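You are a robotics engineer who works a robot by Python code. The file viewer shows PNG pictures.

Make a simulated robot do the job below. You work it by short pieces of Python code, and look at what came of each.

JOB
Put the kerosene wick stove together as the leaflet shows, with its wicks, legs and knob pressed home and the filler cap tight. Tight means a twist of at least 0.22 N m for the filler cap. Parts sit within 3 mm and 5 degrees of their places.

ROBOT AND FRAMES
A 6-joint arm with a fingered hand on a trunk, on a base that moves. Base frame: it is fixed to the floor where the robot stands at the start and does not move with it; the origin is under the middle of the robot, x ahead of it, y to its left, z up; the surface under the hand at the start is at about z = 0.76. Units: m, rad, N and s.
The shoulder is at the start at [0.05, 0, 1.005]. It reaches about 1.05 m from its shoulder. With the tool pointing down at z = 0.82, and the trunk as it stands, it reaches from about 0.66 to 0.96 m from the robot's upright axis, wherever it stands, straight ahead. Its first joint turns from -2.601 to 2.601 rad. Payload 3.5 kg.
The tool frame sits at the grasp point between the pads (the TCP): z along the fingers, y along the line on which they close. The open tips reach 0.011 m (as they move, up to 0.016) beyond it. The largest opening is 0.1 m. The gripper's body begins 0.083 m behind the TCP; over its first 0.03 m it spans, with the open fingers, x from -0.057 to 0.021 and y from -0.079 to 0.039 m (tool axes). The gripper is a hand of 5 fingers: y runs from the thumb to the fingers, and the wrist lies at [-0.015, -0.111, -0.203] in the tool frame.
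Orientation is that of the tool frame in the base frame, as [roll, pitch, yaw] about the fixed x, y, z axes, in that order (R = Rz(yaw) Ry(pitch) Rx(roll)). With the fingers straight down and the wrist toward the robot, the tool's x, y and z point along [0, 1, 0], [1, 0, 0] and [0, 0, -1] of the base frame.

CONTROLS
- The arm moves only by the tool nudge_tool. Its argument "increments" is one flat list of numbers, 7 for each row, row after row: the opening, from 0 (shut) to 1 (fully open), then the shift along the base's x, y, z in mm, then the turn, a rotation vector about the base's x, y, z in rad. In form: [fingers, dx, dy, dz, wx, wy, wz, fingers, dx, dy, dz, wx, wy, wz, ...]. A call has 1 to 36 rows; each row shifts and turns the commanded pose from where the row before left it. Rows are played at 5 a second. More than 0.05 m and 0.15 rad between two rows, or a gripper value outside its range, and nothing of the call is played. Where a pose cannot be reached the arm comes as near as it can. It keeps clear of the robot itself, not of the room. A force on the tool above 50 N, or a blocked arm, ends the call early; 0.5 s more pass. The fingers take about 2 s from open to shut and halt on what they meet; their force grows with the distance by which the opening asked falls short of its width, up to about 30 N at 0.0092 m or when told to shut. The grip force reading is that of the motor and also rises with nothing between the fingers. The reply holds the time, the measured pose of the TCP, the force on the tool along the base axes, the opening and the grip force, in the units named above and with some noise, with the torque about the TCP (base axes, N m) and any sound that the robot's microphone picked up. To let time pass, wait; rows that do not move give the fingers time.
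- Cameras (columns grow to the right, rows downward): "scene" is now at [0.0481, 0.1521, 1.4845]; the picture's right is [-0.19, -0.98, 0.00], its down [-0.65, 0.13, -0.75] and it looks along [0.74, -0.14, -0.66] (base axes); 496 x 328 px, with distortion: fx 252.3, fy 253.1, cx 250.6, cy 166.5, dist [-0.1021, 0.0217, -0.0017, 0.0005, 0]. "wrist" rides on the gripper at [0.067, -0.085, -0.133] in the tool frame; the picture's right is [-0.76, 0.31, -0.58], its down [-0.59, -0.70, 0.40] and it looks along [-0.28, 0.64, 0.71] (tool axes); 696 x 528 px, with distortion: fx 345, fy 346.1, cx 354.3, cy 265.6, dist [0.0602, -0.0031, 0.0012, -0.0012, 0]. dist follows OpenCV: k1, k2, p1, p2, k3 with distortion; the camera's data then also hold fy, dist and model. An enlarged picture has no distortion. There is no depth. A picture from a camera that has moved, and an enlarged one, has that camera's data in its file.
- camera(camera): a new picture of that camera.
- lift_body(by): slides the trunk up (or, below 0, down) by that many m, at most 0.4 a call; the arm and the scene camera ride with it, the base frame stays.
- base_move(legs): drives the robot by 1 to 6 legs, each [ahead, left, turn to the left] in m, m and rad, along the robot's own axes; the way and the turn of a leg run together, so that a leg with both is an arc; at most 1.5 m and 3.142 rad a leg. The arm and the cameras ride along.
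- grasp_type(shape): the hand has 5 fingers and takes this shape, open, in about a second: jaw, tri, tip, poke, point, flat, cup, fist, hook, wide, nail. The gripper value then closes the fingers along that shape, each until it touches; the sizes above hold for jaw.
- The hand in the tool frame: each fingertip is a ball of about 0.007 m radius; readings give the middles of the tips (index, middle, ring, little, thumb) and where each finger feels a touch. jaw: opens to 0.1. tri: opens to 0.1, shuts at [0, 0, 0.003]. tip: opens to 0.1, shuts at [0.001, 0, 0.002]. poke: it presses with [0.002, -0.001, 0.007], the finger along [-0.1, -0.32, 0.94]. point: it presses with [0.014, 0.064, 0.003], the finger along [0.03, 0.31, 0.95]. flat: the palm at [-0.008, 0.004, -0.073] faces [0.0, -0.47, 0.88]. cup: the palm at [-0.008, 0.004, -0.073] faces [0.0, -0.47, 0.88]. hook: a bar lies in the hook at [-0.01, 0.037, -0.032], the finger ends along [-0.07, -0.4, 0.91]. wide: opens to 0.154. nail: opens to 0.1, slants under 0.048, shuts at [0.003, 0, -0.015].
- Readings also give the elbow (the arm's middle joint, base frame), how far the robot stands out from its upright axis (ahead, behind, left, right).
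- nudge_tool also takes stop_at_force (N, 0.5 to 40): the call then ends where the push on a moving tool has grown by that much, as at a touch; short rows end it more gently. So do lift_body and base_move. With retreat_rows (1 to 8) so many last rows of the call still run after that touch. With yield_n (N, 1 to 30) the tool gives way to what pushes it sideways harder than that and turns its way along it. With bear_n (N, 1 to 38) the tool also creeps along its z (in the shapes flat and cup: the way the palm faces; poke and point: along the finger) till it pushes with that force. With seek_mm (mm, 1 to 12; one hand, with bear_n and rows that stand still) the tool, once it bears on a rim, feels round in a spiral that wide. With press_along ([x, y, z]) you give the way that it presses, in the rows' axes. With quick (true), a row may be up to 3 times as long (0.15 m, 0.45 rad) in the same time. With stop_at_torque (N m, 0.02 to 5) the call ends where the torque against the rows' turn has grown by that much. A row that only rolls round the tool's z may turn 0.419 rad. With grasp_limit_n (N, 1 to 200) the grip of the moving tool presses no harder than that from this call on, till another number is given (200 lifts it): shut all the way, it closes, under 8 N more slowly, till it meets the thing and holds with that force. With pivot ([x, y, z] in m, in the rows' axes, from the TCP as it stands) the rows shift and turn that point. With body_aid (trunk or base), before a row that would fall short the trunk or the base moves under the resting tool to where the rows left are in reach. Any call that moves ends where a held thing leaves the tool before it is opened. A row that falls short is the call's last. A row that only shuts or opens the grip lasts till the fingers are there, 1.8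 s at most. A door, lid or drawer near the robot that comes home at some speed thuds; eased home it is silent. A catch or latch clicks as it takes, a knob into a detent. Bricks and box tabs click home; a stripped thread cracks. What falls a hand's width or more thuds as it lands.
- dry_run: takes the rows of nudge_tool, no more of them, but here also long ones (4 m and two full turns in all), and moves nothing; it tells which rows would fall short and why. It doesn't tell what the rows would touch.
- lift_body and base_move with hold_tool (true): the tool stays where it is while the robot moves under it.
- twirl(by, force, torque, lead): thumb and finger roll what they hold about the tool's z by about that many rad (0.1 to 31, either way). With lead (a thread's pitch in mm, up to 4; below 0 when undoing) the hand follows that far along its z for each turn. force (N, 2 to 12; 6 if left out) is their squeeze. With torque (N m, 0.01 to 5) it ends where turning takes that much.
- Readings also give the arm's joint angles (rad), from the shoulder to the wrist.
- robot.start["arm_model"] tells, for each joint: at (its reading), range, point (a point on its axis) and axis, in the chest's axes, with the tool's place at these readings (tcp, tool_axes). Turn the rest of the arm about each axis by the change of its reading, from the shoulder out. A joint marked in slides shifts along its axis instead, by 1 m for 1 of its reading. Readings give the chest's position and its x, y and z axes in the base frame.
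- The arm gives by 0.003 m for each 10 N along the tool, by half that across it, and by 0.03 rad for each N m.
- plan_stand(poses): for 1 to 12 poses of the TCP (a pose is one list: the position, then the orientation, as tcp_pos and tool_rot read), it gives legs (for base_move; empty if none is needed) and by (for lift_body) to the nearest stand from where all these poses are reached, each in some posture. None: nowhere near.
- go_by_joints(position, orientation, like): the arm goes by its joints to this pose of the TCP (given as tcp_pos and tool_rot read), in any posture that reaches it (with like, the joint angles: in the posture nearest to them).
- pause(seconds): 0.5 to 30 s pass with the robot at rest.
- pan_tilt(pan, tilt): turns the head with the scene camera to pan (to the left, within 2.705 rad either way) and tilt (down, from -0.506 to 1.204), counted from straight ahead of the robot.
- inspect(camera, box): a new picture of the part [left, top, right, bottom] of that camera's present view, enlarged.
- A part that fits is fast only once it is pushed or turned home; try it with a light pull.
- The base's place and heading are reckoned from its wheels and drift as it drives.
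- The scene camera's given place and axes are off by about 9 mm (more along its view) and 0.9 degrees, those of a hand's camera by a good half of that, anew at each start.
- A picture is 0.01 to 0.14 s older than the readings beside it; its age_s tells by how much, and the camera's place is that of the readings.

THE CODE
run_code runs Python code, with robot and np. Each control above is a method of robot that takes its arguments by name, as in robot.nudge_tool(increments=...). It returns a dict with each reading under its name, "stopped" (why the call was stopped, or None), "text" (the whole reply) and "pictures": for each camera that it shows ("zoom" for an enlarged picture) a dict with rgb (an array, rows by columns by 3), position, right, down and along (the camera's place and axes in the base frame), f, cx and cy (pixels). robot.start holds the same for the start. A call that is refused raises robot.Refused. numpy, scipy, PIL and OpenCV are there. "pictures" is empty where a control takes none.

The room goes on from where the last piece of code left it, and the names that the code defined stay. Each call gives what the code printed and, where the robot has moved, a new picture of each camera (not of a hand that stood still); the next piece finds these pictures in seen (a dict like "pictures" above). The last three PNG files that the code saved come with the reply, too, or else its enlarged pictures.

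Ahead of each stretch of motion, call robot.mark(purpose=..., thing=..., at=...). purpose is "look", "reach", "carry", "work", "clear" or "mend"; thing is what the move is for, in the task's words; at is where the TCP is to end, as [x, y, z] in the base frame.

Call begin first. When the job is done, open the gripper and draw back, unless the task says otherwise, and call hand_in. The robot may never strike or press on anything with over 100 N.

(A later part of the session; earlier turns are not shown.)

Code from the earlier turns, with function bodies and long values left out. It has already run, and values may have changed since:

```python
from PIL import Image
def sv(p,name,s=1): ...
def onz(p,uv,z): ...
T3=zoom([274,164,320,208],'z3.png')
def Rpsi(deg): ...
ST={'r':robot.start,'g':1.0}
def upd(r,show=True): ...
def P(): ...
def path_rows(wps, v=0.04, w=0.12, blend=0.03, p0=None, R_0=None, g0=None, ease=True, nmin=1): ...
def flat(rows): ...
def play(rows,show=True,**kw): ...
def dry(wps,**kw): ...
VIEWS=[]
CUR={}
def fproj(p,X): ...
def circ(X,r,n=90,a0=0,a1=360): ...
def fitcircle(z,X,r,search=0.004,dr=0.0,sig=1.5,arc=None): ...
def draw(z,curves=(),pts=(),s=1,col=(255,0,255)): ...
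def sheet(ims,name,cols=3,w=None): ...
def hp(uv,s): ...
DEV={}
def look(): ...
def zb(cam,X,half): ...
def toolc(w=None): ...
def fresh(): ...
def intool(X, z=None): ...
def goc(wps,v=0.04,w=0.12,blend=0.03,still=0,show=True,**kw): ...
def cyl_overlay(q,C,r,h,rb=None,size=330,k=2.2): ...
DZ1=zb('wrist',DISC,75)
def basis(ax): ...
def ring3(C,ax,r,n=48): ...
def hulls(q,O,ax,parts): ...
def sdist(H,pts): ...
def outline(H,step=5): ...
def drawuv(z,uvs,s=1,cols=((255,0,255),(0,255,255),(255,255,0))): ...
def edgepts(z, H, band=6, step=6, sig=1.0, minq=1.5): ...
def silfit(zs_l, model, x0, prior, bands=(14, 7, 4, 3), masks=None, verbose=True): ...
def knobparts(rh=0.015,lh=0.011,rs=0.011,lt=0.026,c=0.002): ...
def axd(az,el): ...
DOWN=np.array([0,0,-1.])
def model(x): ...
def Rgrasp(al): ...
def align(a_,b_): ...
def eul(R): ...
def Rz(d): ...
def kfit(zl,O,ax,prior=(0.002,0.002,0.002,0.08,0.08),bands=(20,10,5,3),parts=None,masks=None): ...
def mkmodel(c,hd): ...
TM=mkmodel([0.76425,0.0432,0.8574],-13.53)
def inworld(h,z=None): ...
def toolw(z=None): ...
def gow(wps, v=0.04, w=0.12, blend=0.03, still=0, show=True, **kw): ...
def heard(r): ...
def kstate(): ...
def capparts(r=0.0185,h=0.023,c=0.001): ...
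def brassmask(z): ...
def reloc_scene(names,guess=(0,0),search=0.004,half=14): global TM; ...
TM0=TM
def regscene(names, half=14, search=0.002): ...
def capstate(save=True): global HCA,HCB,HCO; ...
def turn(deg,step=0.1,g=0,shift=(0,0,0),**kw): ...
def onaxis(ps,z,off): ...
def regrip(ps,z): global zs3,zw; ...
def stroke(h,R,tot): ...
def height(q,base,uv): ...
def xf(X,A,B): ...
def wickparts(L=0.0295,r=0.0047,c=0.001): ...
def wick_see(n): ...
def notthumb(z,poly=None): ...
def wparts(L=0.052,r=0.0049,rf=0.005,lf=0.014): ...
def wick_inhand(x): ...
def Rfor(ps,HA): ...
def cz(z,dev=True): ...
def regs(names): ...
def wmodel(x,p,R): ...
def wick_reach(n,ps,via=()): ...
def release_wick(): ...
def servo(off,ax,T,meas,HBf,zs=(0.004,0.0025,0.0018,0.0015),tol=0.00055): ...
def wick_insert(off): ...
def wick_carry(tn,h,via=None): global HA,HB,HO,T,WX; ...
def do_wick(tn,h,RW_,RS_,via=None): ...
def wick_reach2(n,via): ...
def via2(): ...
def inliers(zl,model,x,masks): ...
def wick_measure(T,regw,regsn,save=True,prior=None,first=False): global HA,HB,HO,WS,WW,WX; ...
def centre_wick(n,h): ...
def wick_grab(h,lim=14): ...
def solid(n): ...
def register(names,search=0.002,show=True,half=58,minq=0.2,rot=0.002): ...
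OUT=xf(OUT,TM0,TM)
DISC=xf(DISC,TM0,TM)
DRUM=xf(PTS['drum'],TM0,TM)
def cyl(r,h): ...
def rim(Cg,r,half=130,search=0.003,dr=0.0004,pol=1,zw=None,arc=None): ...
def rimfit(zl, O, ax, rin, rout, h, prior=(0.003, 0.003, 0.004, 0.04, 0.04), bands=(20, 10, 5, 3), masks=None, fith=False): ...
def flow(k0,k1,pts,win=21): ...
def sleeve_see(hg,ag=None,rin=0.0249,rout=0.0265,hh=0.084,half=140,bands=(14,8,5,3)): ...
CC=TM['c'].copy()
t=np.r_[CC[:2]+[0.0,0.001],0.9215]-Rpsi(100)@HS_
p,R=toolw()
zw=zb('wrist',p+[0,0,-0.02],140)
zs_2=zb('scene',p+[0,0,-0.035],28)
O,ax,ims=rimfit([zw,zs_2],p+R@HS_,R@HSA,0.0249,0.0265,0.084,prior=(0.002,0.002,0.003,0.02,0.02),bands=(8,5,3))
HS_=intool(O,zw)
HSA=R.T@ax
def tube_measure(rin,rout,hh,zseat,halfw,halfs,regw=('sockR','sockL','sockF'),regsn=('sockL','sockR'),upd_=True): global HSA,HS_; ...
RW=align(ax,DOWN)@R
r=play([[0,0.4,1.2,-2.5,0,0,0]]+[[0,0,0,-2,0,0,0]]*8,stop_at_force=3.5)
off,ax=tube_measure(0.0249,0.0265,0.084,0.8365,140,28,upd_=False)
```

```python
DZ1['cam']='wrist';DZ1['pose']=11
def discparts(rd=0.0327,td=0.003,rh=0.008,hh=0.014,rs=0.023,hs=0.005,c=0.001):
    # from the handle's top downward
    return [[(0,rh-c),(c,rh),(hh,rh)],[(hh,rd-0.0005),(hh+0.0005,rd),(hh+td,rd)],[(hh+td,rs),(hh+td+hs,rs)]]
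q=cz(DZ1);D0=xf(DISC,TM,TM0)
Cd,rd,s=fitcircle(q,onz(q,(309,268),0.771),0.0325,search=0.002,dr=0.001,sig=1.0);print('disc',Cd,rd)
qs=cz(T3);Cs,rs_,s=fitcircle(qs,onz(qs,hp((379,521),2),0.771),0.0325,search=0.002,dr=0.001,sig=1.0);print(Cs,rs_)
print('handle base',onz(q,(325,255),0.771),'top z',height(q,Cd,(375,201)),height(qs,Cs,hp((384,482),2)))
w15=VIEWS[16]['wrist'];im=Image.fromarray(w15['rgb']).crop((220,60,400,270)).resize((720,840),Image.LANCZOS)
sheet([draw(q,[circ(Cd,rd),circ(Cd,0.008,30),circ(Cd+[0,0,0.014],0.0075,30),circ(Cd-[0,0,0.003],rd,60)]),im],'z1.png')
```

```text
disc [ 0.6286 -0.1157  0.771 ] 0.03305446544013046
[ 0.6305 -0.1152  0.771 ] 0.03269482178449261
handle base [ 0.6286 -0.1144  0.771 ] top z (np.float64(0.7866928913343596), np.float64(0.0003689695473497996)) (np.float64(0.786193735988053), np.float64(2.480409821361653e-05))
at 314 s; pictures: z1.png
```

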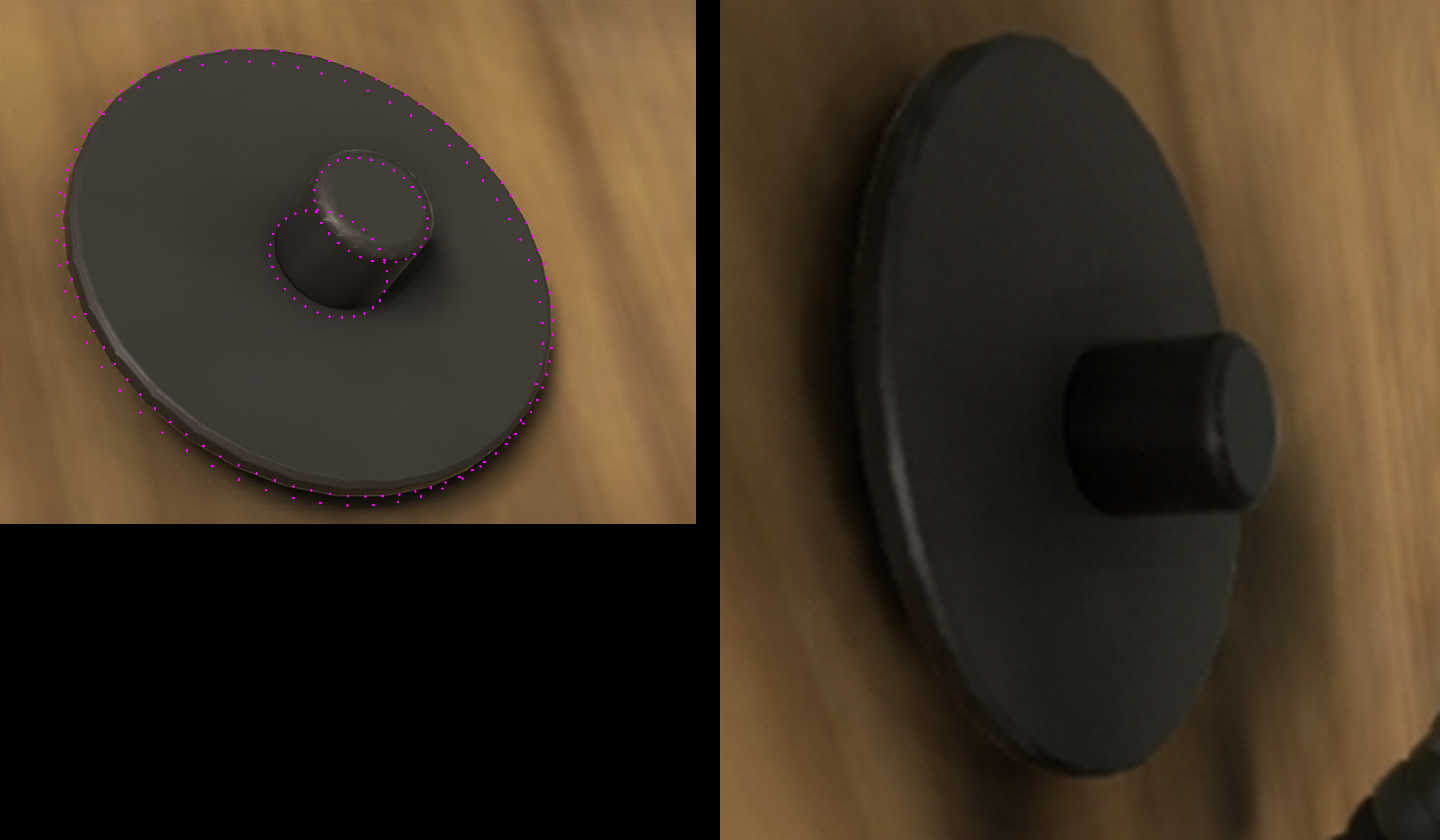

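```python
def dparts(rd=0.0325,td=0.003,rh=0.0078,hh=0.014,c=0.001): return [[(0,rh-c),(c,rh),(hh,rh)],[(hh,rd-0.0007),(hh+0.0007,rd),(hh+td-0.0005,rd),(hh+td,rd-0.0005)]]
v15=VIEWS[15]['wrist'];v16=VIEWS[16]['wrist']
md=lambda x:[(np.array([x[0]+a,x[1]+b,x[2]]),DOWN,dparts(*x[3:7])) for a,b in ((0,0),(x[7],x[8]),(x[9],x[10]))]
x,ims=silfit([DZ1,v15,T3],md,[0.6295,-0.1148,0.786,0.0325,0.003,0.0078,0.014,0,0,0,0],[0.002,0.002,0.002,0.0005,0.001,0.0005,0.001,0.001,0.001,0.001,0.001],bands=(6,4,3));print(x)
DP=dparts(*x[3:7]);DX=x.copy();DISC=xf(x[:3],TM0,TM);print(DISC)
ims[1]=ims[1].crop((180,110,380,290)).resize((600,540));sheet(ims[:2],'z2.png')
robot.mark(purpose='clear',thing='inner sleeve',at=[float(CC[0]),float(CC[1]),0.95])
r=play([[0.7,0,0,0,0,0,0]],show=False);print(r['finger_gap'],r['ft_force'])
p,R=fresh()
robot.mark(purpose='reach',thing='flame spreader disc',at=[float(DISC[0]),float(DISC[1]),0.783])
wps=[(p+[0,0,0.042],R,0.7),(p+[-0.04,-0.06,0.05],85,0.9),(DISC+[0.005,0,0.075],50,1.0)]
dry(wps+[(DISC+[0,0,-0.003],50,0.3)])
r=goc(wps,w=0.14)
r=upd(robot.grasp_type(shape='tip'));ST['g']=1.0
V=look();regs(['sockL','sockF'])
zi=zb('scene',CC+[0,0,0.03],26);O,ax,ims=rimfit([zi],np.r_[CC[:2],0.9215],DOWN,0.0249,0.0265,0.084,prior=(0.001,0.001,0.0005,0.01,0.01),bands=(6,4,3));print('inner sleeve',(O-np.r_[CC[:2],0.9215])*1e3,ax);ims[0].save('z1.png')
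```

```text
n [235, 63, 59] med res 0.5
[ 0.629  -0.1152  0.7858  0.0326  0.0012  0.0078  0.0141  0.0007  0.0004  0.0012  0.0001]
[ 0.6314 -0.1208  0.7858]
0.0706 [-0.4, -1.2, -0.1]
every row is in reach
fingertips at the last pose, as now bent (base frame): [[0.652, -0.083, 0.778], [0.665, -0.094, 0.778], [0.639, -0.149, 0.824], [0.646, -0.154, 0.831], [0.604, -0.153, 0.779]]
t 318.9 p [ 0.6404 -0.1195  0.8592] tilt/psi [ 0.11  0.03 50.15] F [-0.3, 0.2, -0.5] T [-0.02, 0.01, 0.0] gap 0.1001 gf 0.1 STOP: None
   cam-based [ 0.639  -0.1208  0.8595] [-0.1   0.07 50.  ] err mm [ 2.6  0.1 -1.3]
t 319.8 p [ 0.6403 -0.1194  0.8592] tilt/psi [ 0.11  0.03 50.15] F [-0.4, -0.2, -0.2] T [-0.04, 0.04, -0.01] gap 0.1002 gf 0.0 STOP: None
view 89 cam in tool [  66.3  -86.6 -133.1]
scene reg [-0.2   0.11 -0.  ] spread [0.38 0.4  0.  ] 2
n [(80, 39)] inl 107 h 0.084
inner sleeve [-7.3301  2.1378  8.6311] [ 0.0038 -0.0015 -1.    ]
at 320 s; pictures: scene, wrist, z2.png, z1.png
```

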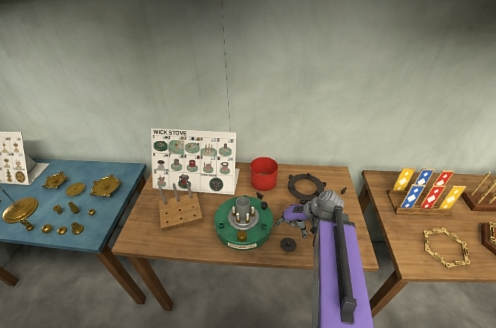

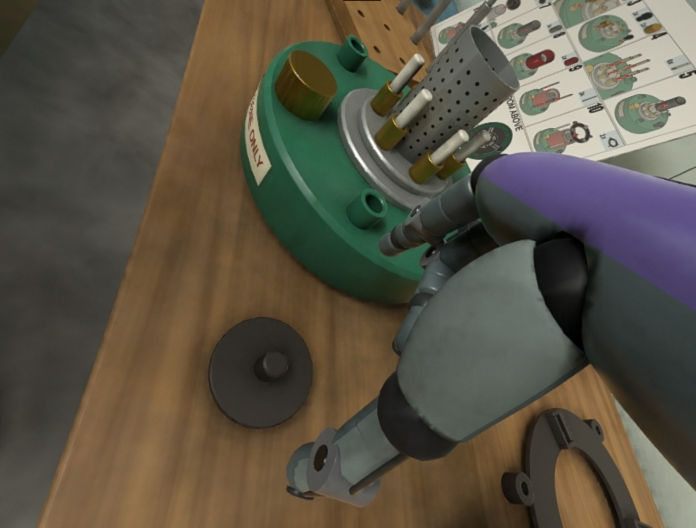

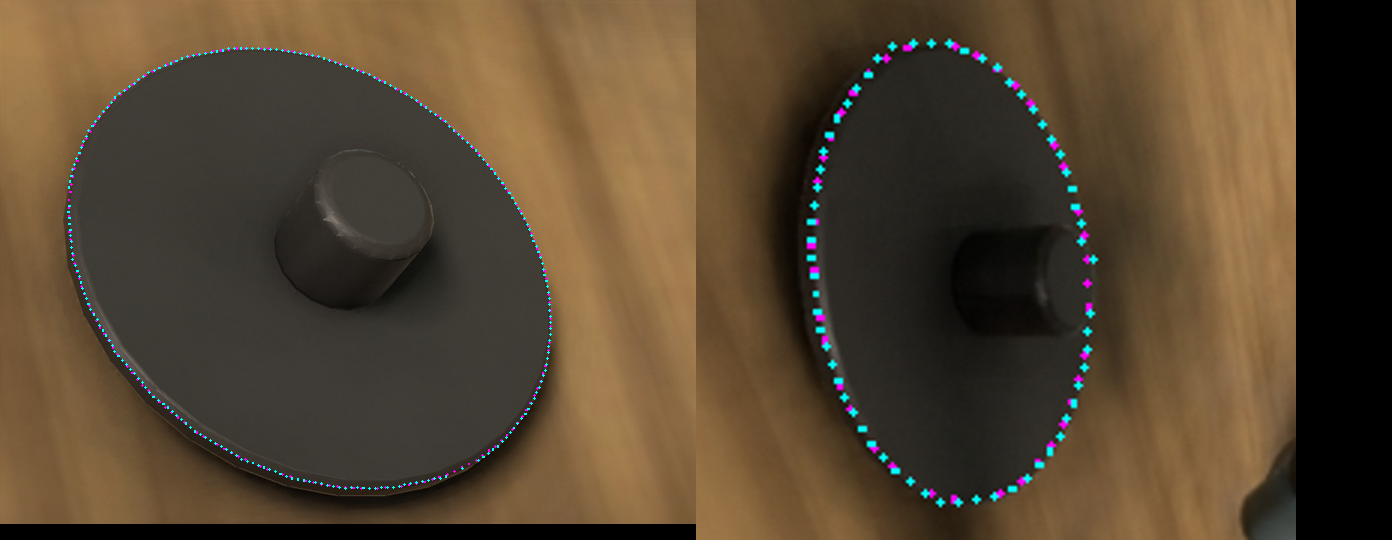

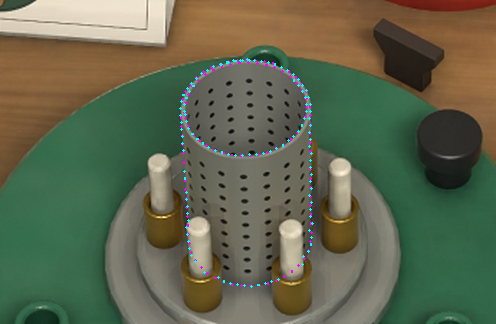

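```python
register(['sockR','sockL'],search=0.005,minq=0.15,rot=0.004)
zw=zb('wrist',CC+[0,0,0.03],110)
O,ax,ims=rimfit([zw,zi],np.r_[CC[:2],0.9215],DOWN,0.0249,0.0265,0.084,prior=(0.001,0.001,0.001,0.005,0.005),bands=(6,4,3));print('inner sleeve',(O-np.r_[CC[:2],0.9215])*1e3,ax);INTOP=O.copy();i0=ims[0]
DEV.pop(len(VIEWS)-1)
DP=dparts(0.0326,0.003,0.0078,0.0141)
z=zb('wrist',DISC,75);q=cz(z);Cd,rd,s=fitcircle(q,DISC-[0,0,0.0150],0.0326,search=0.004,dr=0.0005,sig=1.0);print(Cd,rd)
DISC=np.r_[Cd[:2],0.7858]
R=Rpsi(50);t=np.r_[DISC[:2],0.7835]-R@[0.0005,0.0,0]
r=goc([(t+[0,0,0.025],50,0.32),(t,50,0.3)],v=0.025,still=2)
V=look();p,R=toolc();z=zb('wrist',DISC-[0,0,0.012],110);q=cz(z)
O,ax,ims=kfit([z],DISC,DOWN,prior=(0.002,0.002,0.001,0.002,0.002),parts=DP,bands=(12,6,3));h=intool(O,z);print(O,h*1e3,ST['r']['fingertips'][0],ST['r']['fingertips'][4])
im=drawuv(q,[outline(hulls(q,O,ax,DP),8),outline(hulls(q,O,ax,DP[:1]),8)])
sheet([i0,im],'z1.png')
```

```text
reg 89 [ 1.1 -0.5 -0.6  0.7 -4.9 -2.5] ['sockR', 'sockL'] [ 0. -0. -0.  0.]
n [(125, 66), (76, 39)] inl 197 h 0.084
inner sleeve [ 0.1416  0.6396 -0.2169] [ 0.0015  0.0089 -1.    ]
[ 0.6301 -0.1205  0.7708] 0.03271560605816735
t 321.8 p [ 0.6301 -0.1196  0.7838] tilt/psi [ 0.11  0.03 50.15] F [-0.1, 0.1, -0.7] T [0.03, 0.0, 0.0] gap 0.0357 gf 0.1 STOP: None
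   cam-based [ 0.6304 -0.1189  0.784 ] [-0.01  0.   49.99] err mm [-0.1  1.9  0.5]
view 90 cam in tool [  66.2  -84.2 -133. ]
n [157] med res 0.28
[ 0.6306 -0.1187  0.7868] [-0.0319  0.2624 -2.7866] [0.0004, 0.0227, 0.0036] [-0.0009, -0.0251, 0.0033]
at 322 s; pictures: scene, wrist, z1.png
```

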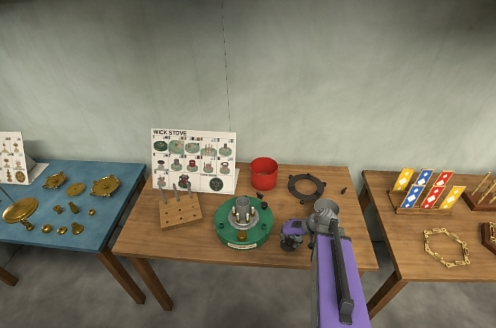

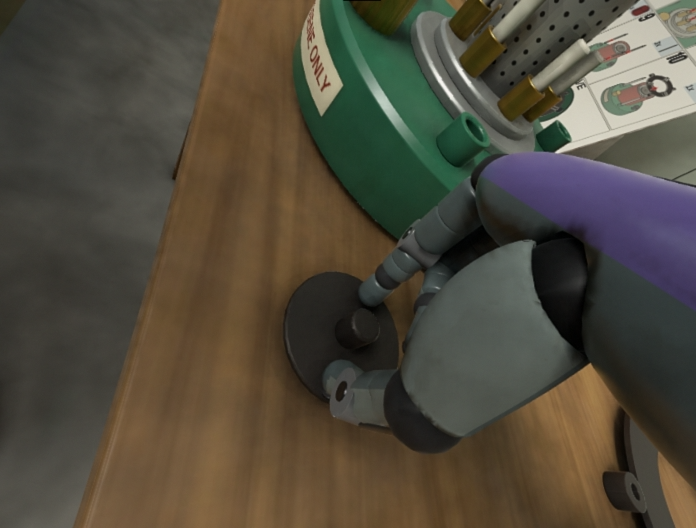

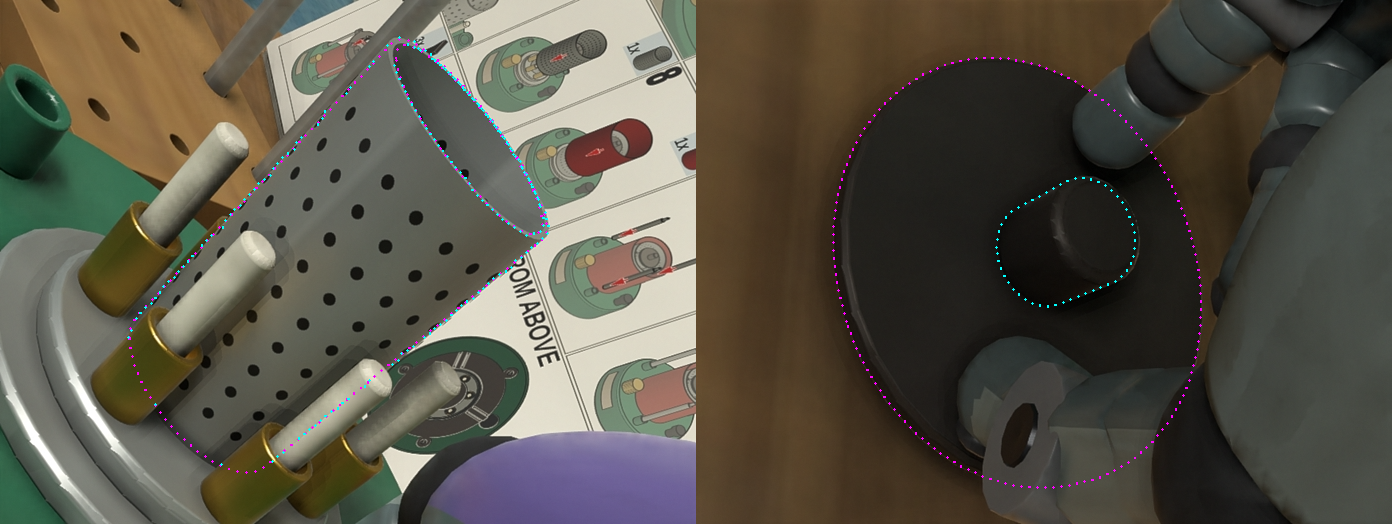

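```python
r=play([[0,0,0,0,0,0,0]]*5,grasp_limit_n=12);print(r['fingertips'][0],r['fingertips'][4],r.get('touch'),r.get('mean force'))
robot.mark(purpose='carry',thing='flame spreader disc',at=[float(CC[0]),float(CC[1]),0.937])
r=play([[0,0,0,3,0,0,0],[0,0,0,6,0,0,0],[0,0,0,6,0,0,0]]);print(r['fingertips'][0],r['fingertips'][4],r.get('touch'))
V=look();p,R=toolc();z=zb('wrist',p-[0,0,0.010],110);q=cz(z)
O,ax,ims=kfit([z],p+R@(h+[0,0.0005,0]),DOWN,prior=(0.001,0.002,0.001,0.03,0.03),parts=DP,bands=(12,6,3));HD=intool(O,z);HDA=R.T@ax;print(HD*1e3,HDA)
drawuv(q,[outline(hulls(q,O,ax,DP),8),outline(hulls(q,O,ax,DP[:1]),8)]).save('z1.png')
```

```text
t 324.1 p [ 0.6304 -0.1195  0.7834] tilt/psi [ 0.11  0.03 50.15] F [0.8, -0.9, 0.9] T [0.0, -0.03, 0.01] gap 0.0104 gf 12.0 STOP: None
[0.001, 0.0143, 0.0035] [0.0009, -0.011, 0.0032] [[0.0009, 0.0099, 0.0033], None, None, None, [0.001, -0.0061, 0.0024]] [-0.13, -0.32, 0.86]
t 325.1 p [ 0.629  -0.1194  0.7986] tilt/psi [ 0.11  0.03 50.15] F [-0.5, 0.4, -0.9] T [-0.02, -0.02, -0.01] gap 0.0103 gf 12.3 STOP: None
[0.001, 0.0143, 0.0035] [0.0009, -0.011, 0.0032] [[0.0006, 0.0096, 0.0025], None, None, None, [0.0015, -0.0066, 0.0034]]
view 91 cam in tool [  64.8  -83.9 -132.7]
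n [171] med res 0.27
[ 0.4439  1.4758 -3.0554] [-0.0071 -0.0064  1.    ]
at 325 s; pictures: scene, wrist, z1.png
```

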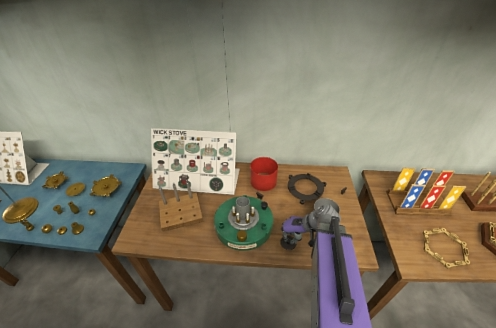

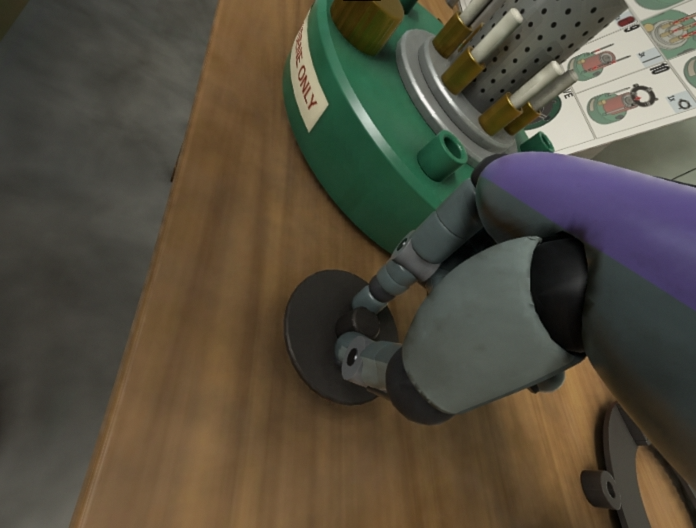

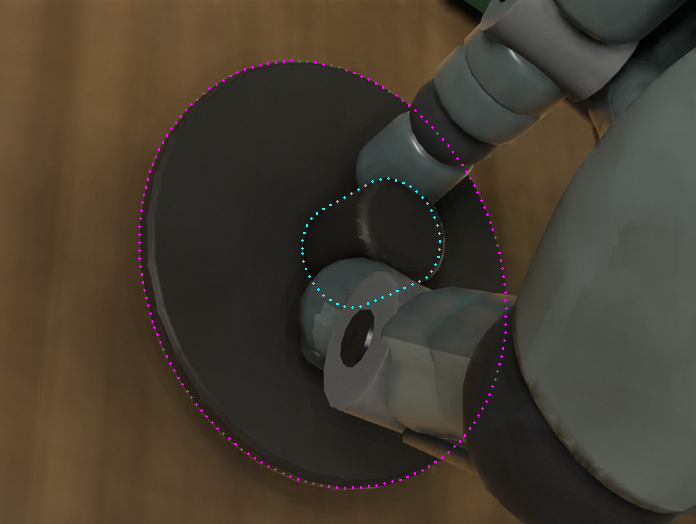

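```python
import inspect as _i
print(DP, HD, HDA, INTOP, CC)
print(P(), ST.keys())
```

```text
[[(0, 0.0068), (0.001, 0.0078), (0.0141, 0.0078)], [(0.0141, 0.0319), (0.014799999999999999, 0.0326), (0.0166, 0.0326), (0.0171, 0.0321)]] [ 0.0004  0.0015 -0.0031] [-0.0071 -0.0064  1.    ] [0.7681 0.0371 0.9213] [0.7679 0.0365 0.8574]
[ 0.629  -0.1194  0.7986] dict_keys(['r', 'g', 'regims'])
at 325 s; pictures: none, as the robot has not moved
```

```python
V=look()
sv(CUR['scene'],'a.png',2); sv(CUR['wrist'],'b.png',1)
print(ST['r']['text'][:1500])
```

```text
view 92 cam in tool [  64.8  -83.9 -132.7]
clock: 325.1
tcp_pos: [0.629, -0.1194, 0.7986]
tool_rot: [-3.141, -0.002, 2.446]
ft_force: [-0.5, 0.4, -0.9]
wrist_torque: [-0.02, -0.02, -0.01]
finger_gap: 0.0103
grasp_force: 12.3
shape: tip
fingertips: [[0.001, 0.0143, 0.0035], [-0.0081, -0.0161, -0.0492], [-0.0233, -0.0199, -0.0549], [-0.0317, -0.0172, -0.0625], [0.0009, -0.011, 0.0032]]
touch: [[0.0006, 0.0096, 0.0025], -, -, -, [0.0015, -0.0066, 0.0034]]
joint angles: [0.429, 1.204, 0.0, 0.035, 0.7, -1.127, -1.599]
elbow: [0.4865, -0.1744, 1.0376]
joints allow a turn about the tool's z of: [0.175, -1.92]
trunk travel left (down, up): [-0.681, 0.029]
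robot x, y, heading: [0.0838, -0.0055, -0.009]
stands out: [0.609, 0.343, 0.313, 0.313]
chest position: [0.0848, -0.0089, 1.1868]
chest axes: [[0.9999, -0.0125, -0.0005], [0.0125, 0.9999, -0.0002], [0.0005, 0.0002, 1.0]]
head pan, tilt: [-0.194, 0.719]
at 325 s; pictures: a.png, b.png
```

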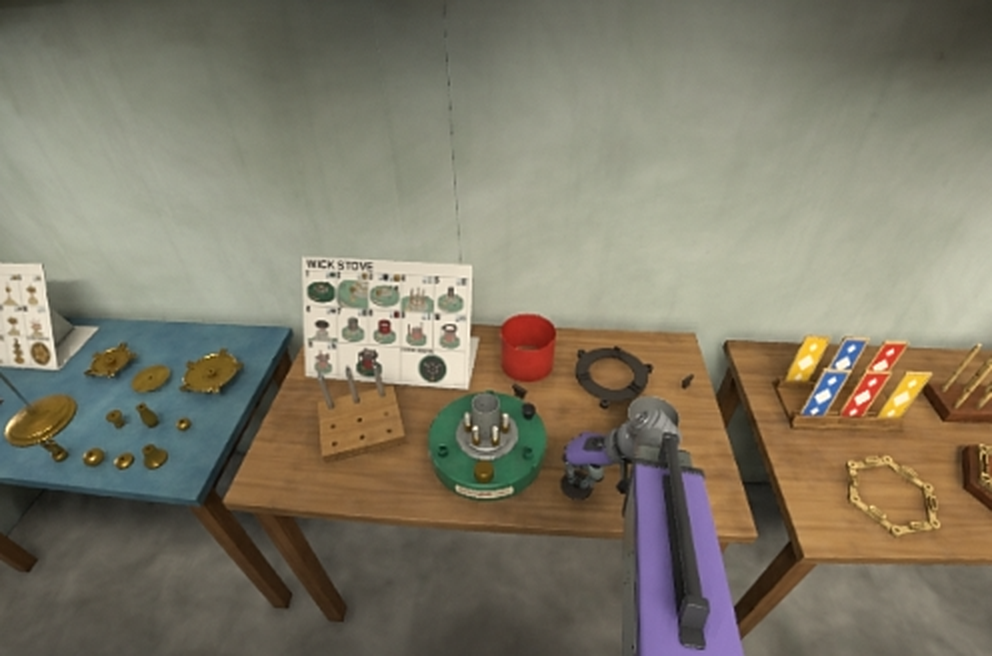

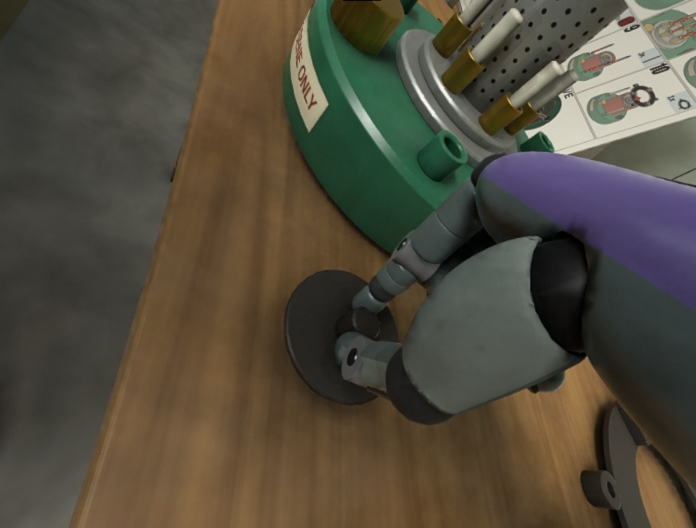

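```python
RW=align(Rpsi(100)@HDA,DOWN)@Rpsi(100)
HDB=lambda:HD+HDA*0.0233
T=INTOP+[0,0,0.007]-RW@HDB()
print(T)
wps=[((0.634,-0.113,0.865),58,0),((0.685,-0.056,0.955),80,0),((T[0]-0.012,T[1]-0.013,0.957),RW,0),(T,RW,0)]
dry(wps)
robot.mark(purpose='carry',thing='flame spreader disc',at=[float(T[0]),float(T[1]),0.9353])
r=goc(wps,v=0.035,w=0.12,blend=0.03,still=1)
V=look();ims=register(['sockR','sockL','sockF'],search=0.004,minq=0.2,rot=0.004);regs(['sockL','sockR'])
p,R=toolw();zw=zb('wrist',p-[0,0,0.02],100);zs2=zb('scene',p-[0,0,0.02],30)
O=p+R@HD;ax=R@HDA
print('pred',O+ax*0.0233-INTOP)
im1=drawuv(cz(zw),[outline(hulls(cz(zw),O,ax,DP),8),fproj(cz(zw),circ(INTOP,0.028))])
im2=drawuv(cz(zs2),[outline(hulls(cz(zs2),O,ax,DP),8),fproj(cz(zs2),circ(INTOP,0.028))])
sheet([im1,im2],'z1.png')
```

```text
[0.7687 0.0358 0.9485]
every row is in reach
fingertips at the last pose, as now bent (base frame): [[0.767, 0.049, 0.946], [0.781, 0.02, 0.997], [0.797, 0.019, 1.003], [0.805, 0.023, 1.011], [0.772, 0.024, 0.945]]
t 328.6 p [0.7684 0.0337 0.9483] tilt/psi [ 0.4  -0.89 99.88] F [0.4, -0.8, -0.5] T [0.01, -0.01, -0.01] gap 0.0099 gf 11.8 STOP: None
   cam-based [0.7668 0.0342 0.9478] [ 0.32 -0.9  99.8 ] err mm [-2.  -1.6 -0.7]
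view 93 cam in tool [  67.3  -84.1 -132.4]
reg 93 [ 1.  -2.3 -1.8  4.3 -1.7 -0.6] ['sockR', 'sockL', 'sockF'] [ 0.   0.1  0.1 -0.  -0.1 -0. ]
scene reg [ 0.13 -0.06 -0.  ] spread [0.11 0.19 0.  ] 2
pred [-0.0006 -0.0031  0.005 ]
at 329 s; pictures: scene, wrist, z1.png
```

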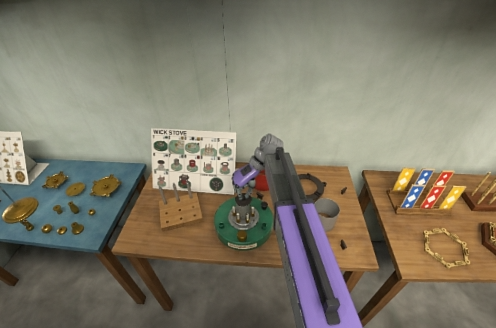

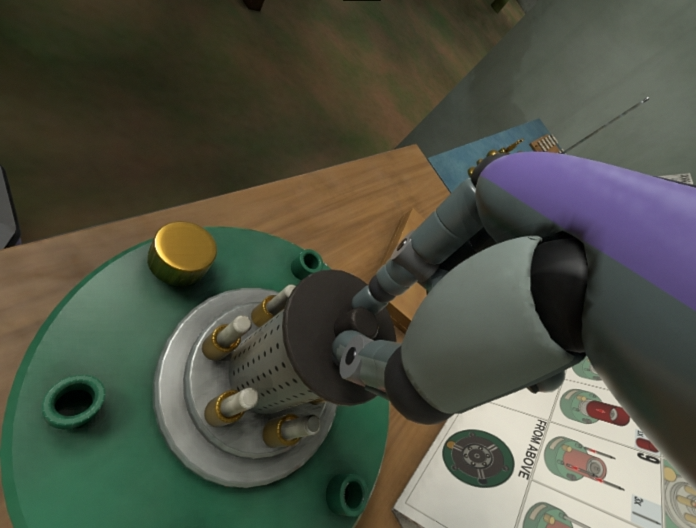

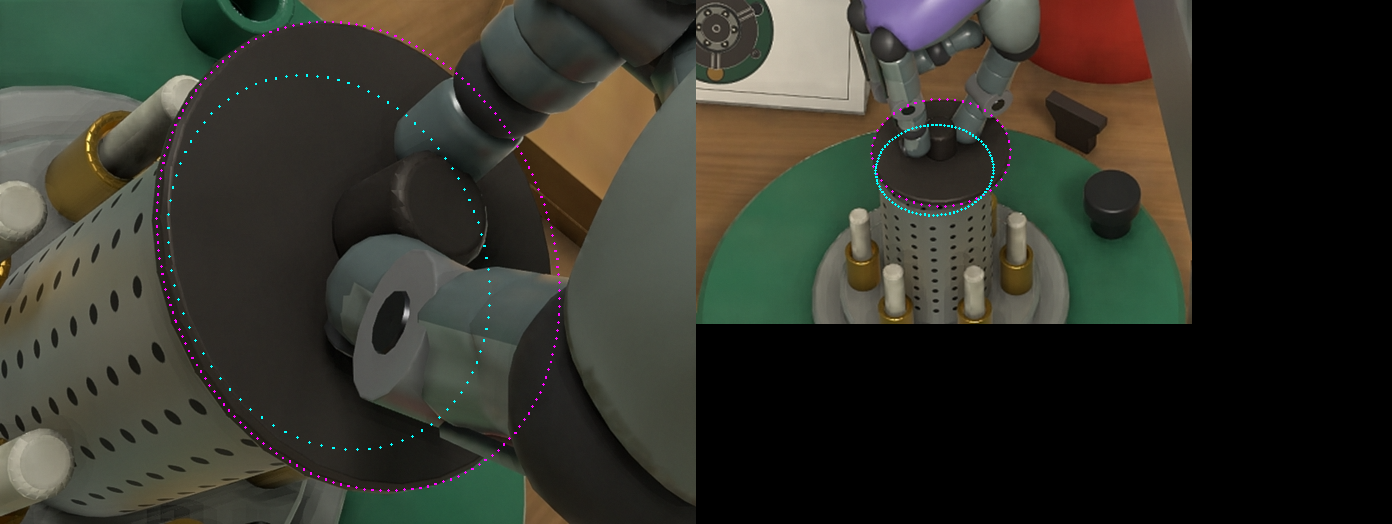

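```python
def disc_measure(new=True):
    global zw,zs2
    if new:
        V=look();register(['sockR','sockL','sockF'],search=0.004,minq=0.2,rot=0.004);regs(['sockL','sockR'])
    p,R=toolw();zw=zb('wrist',p-[0,0,0.02],100);zs2=zb('scene',p-[0,0,0.03],30)
    O,ax,ims=kfit([zw,zs2],p+R@HD,R@HDA,prior=(0.001,0.001,0.002,0.015,0.015),bands=(6,4,3),parts=DP)
    off=O+ax*0.0233-INTOP
    print('in hand',intool(O,zw)*1e3,R.T@ax,'off',off*1e3,ax)
    q=cz(zs2);im=drawuv(q,[outline(hulls(q,O,ax,DP),6),outline(hulls(q,INTOP,DOWN,cyl(0.028,0.08)),6)],s=2)
    sheet([ims[0],im],'z1.png');return off,ax
off,ax=disc_measure(False)
```

```text
n [192, 43] med res 0.49
in hand [ 0.8178  1.2458 -2.6741] [ 0.0083 -0.0135  0.9999] off [-1.3072 -3.6254  4.6312] [-0.0123  0.004  -0.9999]
at 329 s; pictures: z1.png
```

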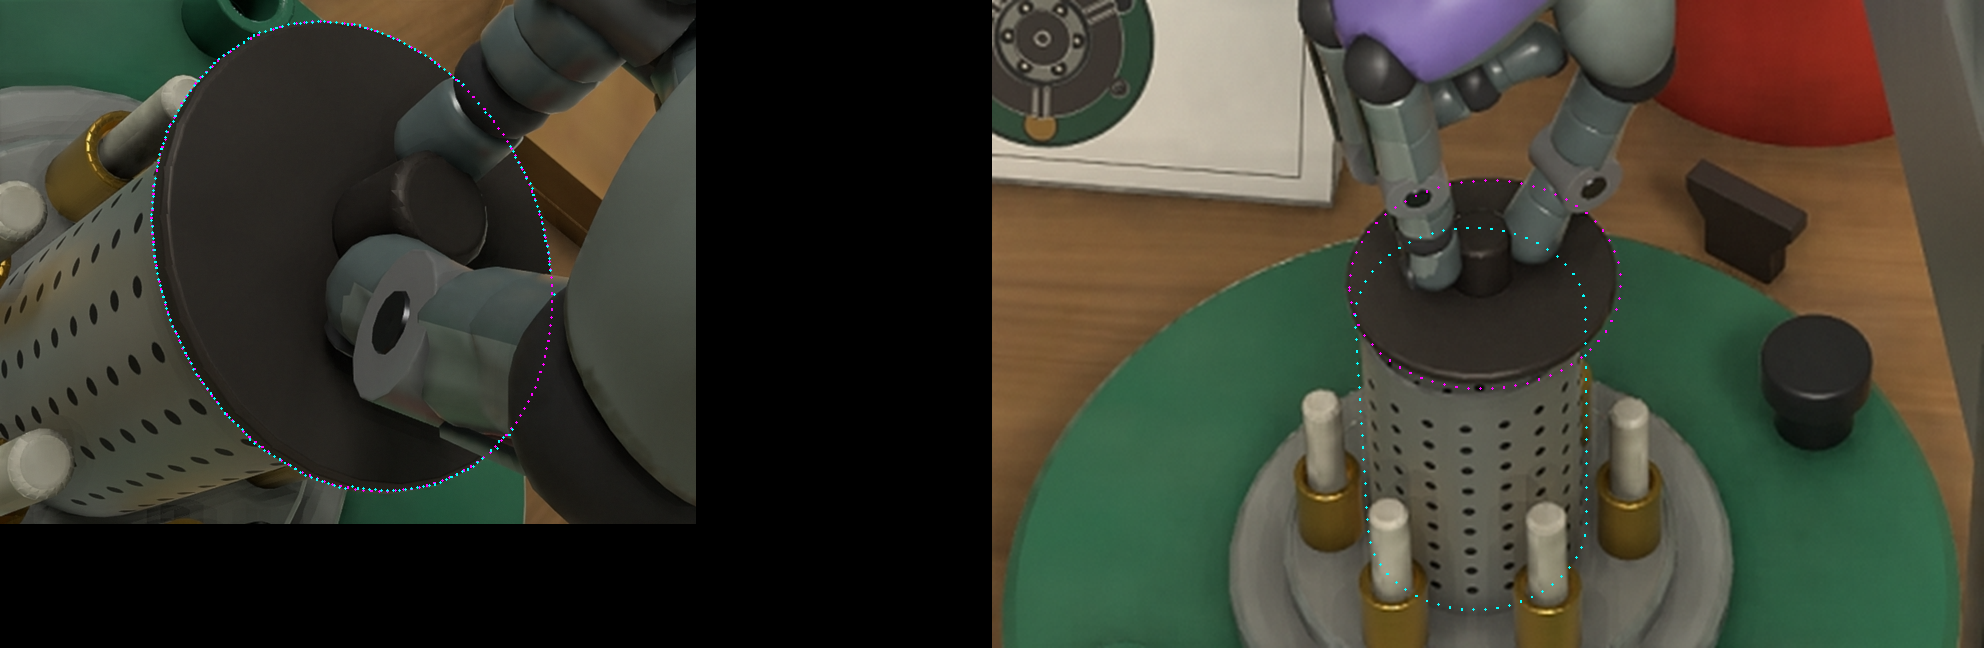

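```python
r=play([[0,0.5,1.8,-1.2,0,0,0],[0,0.3,1.1,-0.8,0,0,0],[0]*7])
off,ax=disc_measure()
p,R=toolw();print('pred',(p+R@HDB()-INTOP)*1e3)
```

```text
t 329.3 p [0.7699 0.0373 0.9454] tilt/psi [ 0.4  -0.89 99.88] F [-0.1, -1.3, -1.2] T [-0.01, 0.03, 0.03] gap 0.0099 gf 11.9 STOP: None
view 94 cam in tool [  67.5  -85.3 -134.2]
reg 94 [ 1.4 -1.8 -2.9  3.6 -2.1 -1.4] ['sockR', 'sockL', 'sockF'] [ 0.   0.1  0.1 -0.  -0.1 -0. ]
scene reg [ 0.12 -0.01 -0.  ] spread [0.11 0.19 0.  ] 2
n [195, 55] med res 0.47
in hand [ 0.8035  1.2413 -2.68  ] [ 0.0095 -0.0141  0.9999] off [ 0.3119 -0.8195  2.2168] [-0.015   0.0023 -0.9999]
pred [ 0.9796 -0.2926  2.594 ]
at 329 s; pictures: scene, wrist, z1.png
```

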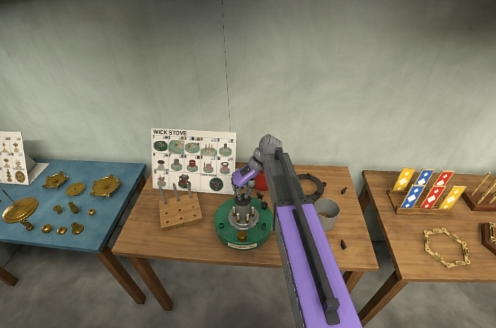

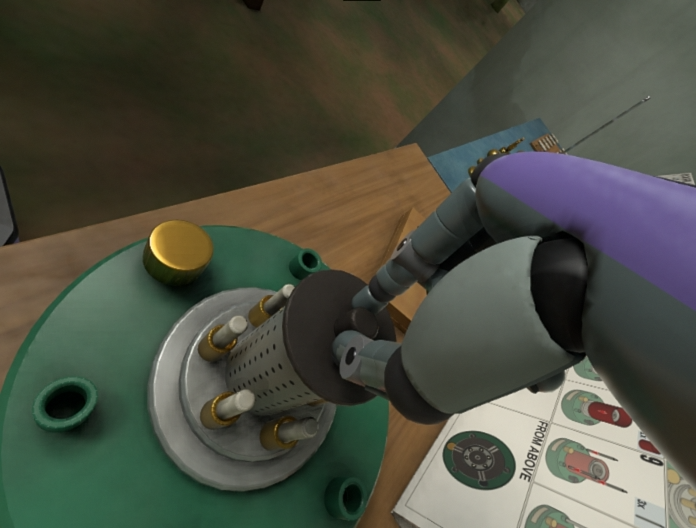

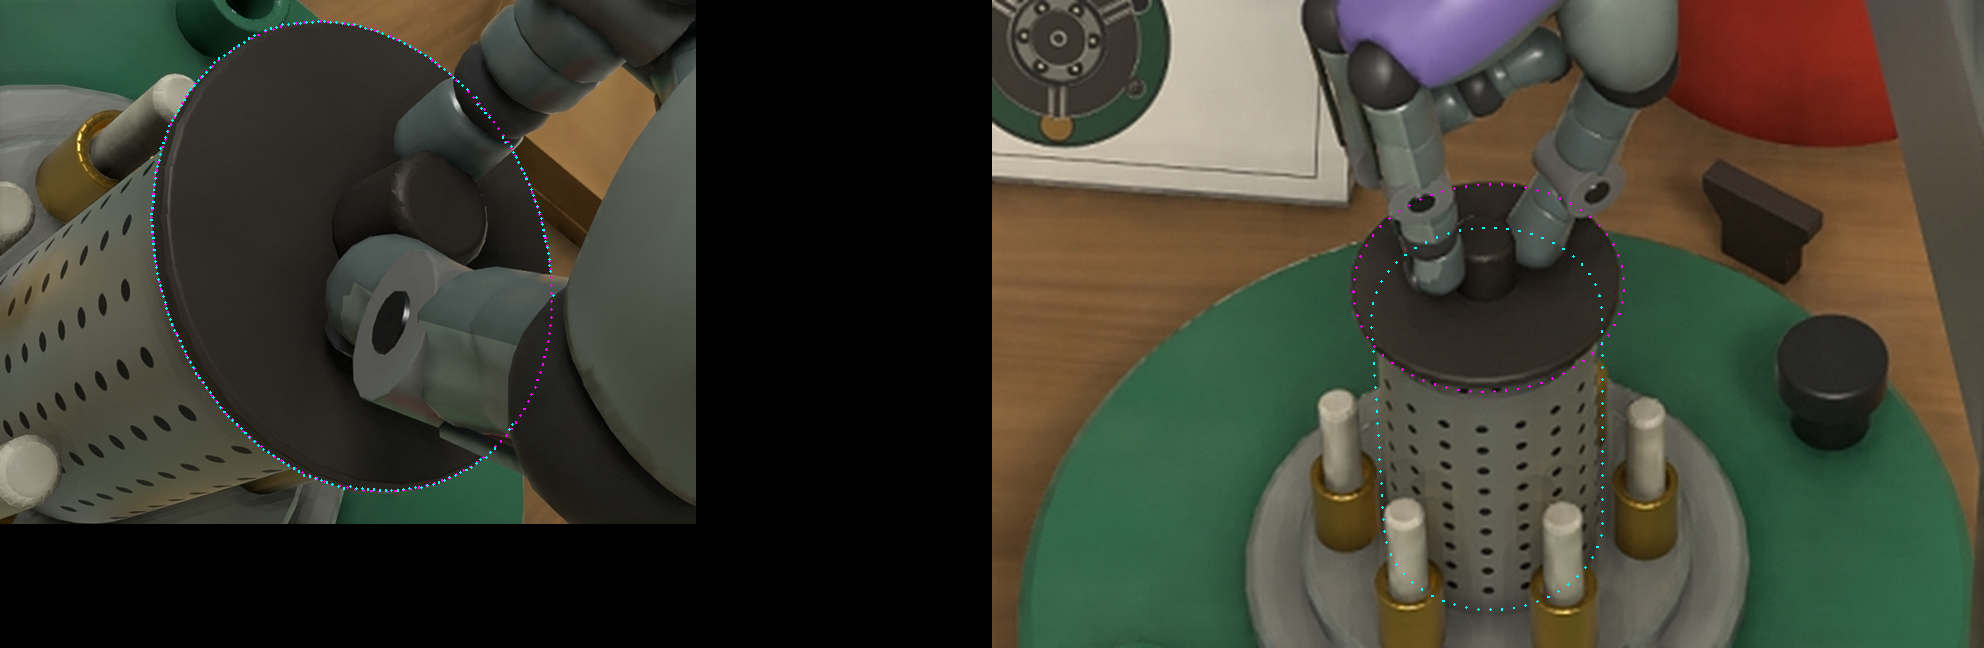

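```python
r=play([[0,-0.1,0.1,-1.8,0,0,0]]*7,stop_at_force=3.5);print(heard(r))
off,ax=disc_measure()
p,R=toolw();print('pred',(p+R@HDB()-INTOP)*1e3)
```

```text
t 331.5 p [0.769  0.0384 0.9358] tilt/psi [ 0.4  -0.89 99.88] F [-0.3, 0.5, 1.4] T [0.0, 0.01, 0.01] gap 0.0175 gf 12.0 STOP: stopped in row 7: the force on the tool changed by as much as was asked; the commanded pose now lies on the row's line, as far along as the tool got
[]
view 95 cam in tool [  64.6  -85.9 -133.8]
reg 95 [-0.1 -1.8 -1.9  3.8  0.4  0.1] ['sockR', 'sockL', 'sockF'] [-0.   0.1  0.  -0.  -0.1 -0. ]
scene reg [ 0.17 -0.01 -0.  ] spread [0.12 0.2  0.  ] 2
n [193, 57] med res 0.51
in hand [ 0.4152  1.1329 -3.1795] [-0.0066 -0.0133  0.9999] off [ 1.5391  0.1692 -6.4133] [-0.0002  0.0054 -1.    ]
pred [ 1.4349  0.6628 -6.5294]
at 331 s; pictures: scene, wrist, z1.png
```

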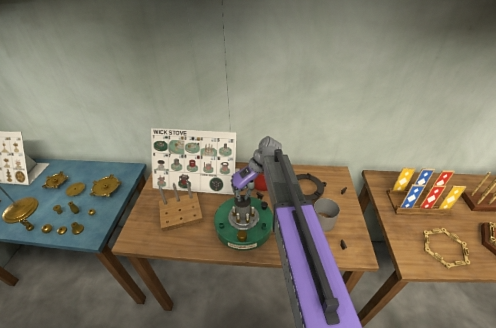

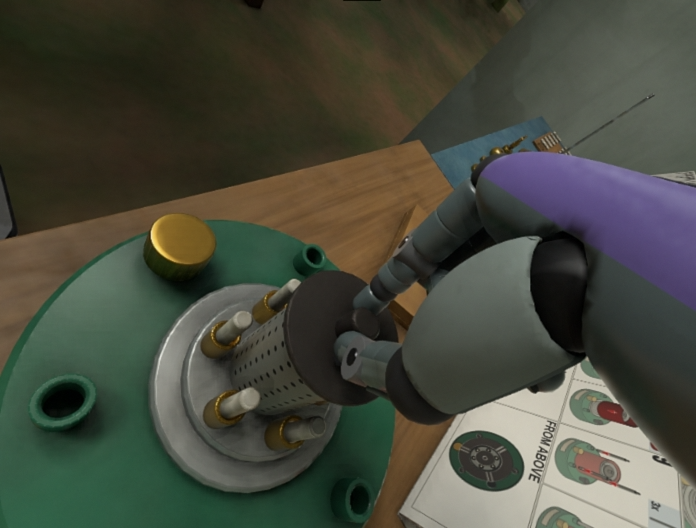

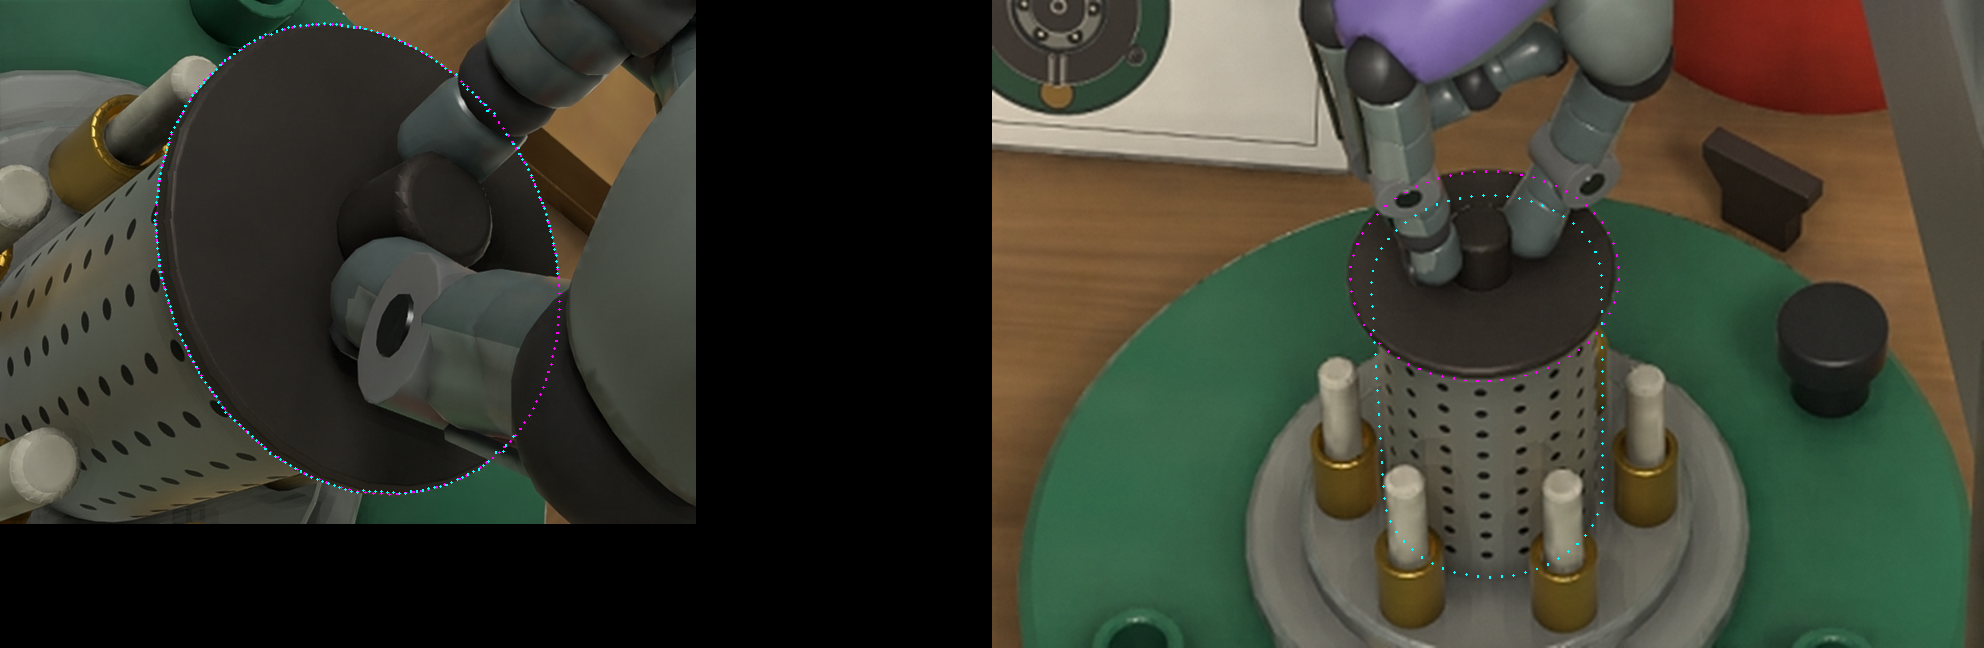

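```python
def reach(p,psi):
    rows=path_rows([(p,psi,None)],v=0.3,w=0.8,blend=0,ease=False);t=robot.dry_run(increments=flat(rows))['text'];return t.split('\n')[0][:170]
for z in (1.0,1.02,1.04):
    for psi in (0,20,40,55,70,85):
        print(z,psi,reach((CC[0],CC[1],z),psi))
for psi in (-30,0,20,40,60): print('drum',psi,reach((DRUM[0],DRUM[1],0.84),psi))
for psi in (0,20,40,60,80): print('out',psi,reach((OUT[0],OUT[1],0.83),psi),reach((OUT[0],OUT[1],0.92),psi))
print(robot.start['arm_model'])
zo=zb('scene',np.r_[OUT[:2],0.81],35);sv(zo,'z1.png',2)
```

```text
1.0 0 every row is in reach
1.0 20 every row is in reach
1.0 40 every row is in reach
1.0 55 every row is in reach
1.0 70 every row is in reach
1.0 85 every row is in reach
1.02 0 every row is in reach
1.02 20 every row is in reach
1.02 40 every row is in reach
1.02 55 every row is in reach
1.02 70 every row is in reach
1.02 85 would fall short: row 1 (row 1: the arm would meet the robot's body; short by 0.02 m and 0.052 rad; no clear posture reaches the last pose from here; it does with the bas
1.04 0 every row is in reach
1.04 20 every row is in reach
1.04 40 every row is in reach
1.04 55 every row is in reach
1.04 70 every row is in reach
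1.04 85 would fall short: row 1 (row 1: the arm would meet the robot's body; short by 0.042 m and 0.105 rad; no clear posture reaches the last pose from here; it does with the ba
drum -30 every row is in reach
drum 0 every row is in reach
drum 20 every row is in reach
drum 40 would fall short: row 2 (row 2: joint 3 at its end (1 is at the shoulder); short by 0.039 m and 0.122 rad; no clear posture reaches the last pose from here; it does with 
drum 60 would fall short: row 2 (row 2: joint 3 at its end (1 is at the shoulder); short by 0.087 m and 0.192 rad; no clear posture reaches the last pose from here; it does with 
out 0 every row is in reach every row is in reach
out 20 every row is in reach every row is in reach
out 40 every row is in reach every row is in reach
out 60 every row is in reach every row is in reach
out 80 every row is in reach every row is in reach
{'at': [0.44244, 1.90136, 0.0, 0.15341, 0.26983, -1.31266, -0.43214], 'range': [[-2.56563, 2.56563], [0.66323, 2.40855], [0.0, 0.0], [0.0, 0.33161], [-2.86234, 2.86234], [-2.00713, 2.00713], [-3.00197, 3.00197]], 'point': [[0.0493, -0.0001, -0.1296], [0.0492, -0.0001, 0.0004], [0.3569, -0.1459, 0.1174], [0.505, -0.2161, 0.1738], [0.505, -0.2161, 0.1738], [0.5905, -0.2566, 0.2063], [0.6296, -0.2566, 0.1544]], 'axis': [[0.0007, 0.0001, -1.0], [-0.4282, -0.9037, -0.0004], [0.0, 0.0, 0.0], [0.8545, -0.405, 0.3251], [0.8545, -0.405, 0.3251], [-0.3344, -0.908, -0.2524], [0.6024, 0.0, -0.7982]], 'slides': [False, False, False, True, False, False, False], 'tcp': [0.7019, -0.2416, 0.0034], 'tool_axes': [[0.0001, 1.0, 0.0001], [1.0, -0.0001, 0.0008], [0.0008, 0.0001, -1.0]]}
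at 331 s; pictures: scene, wrist, z1.png
```

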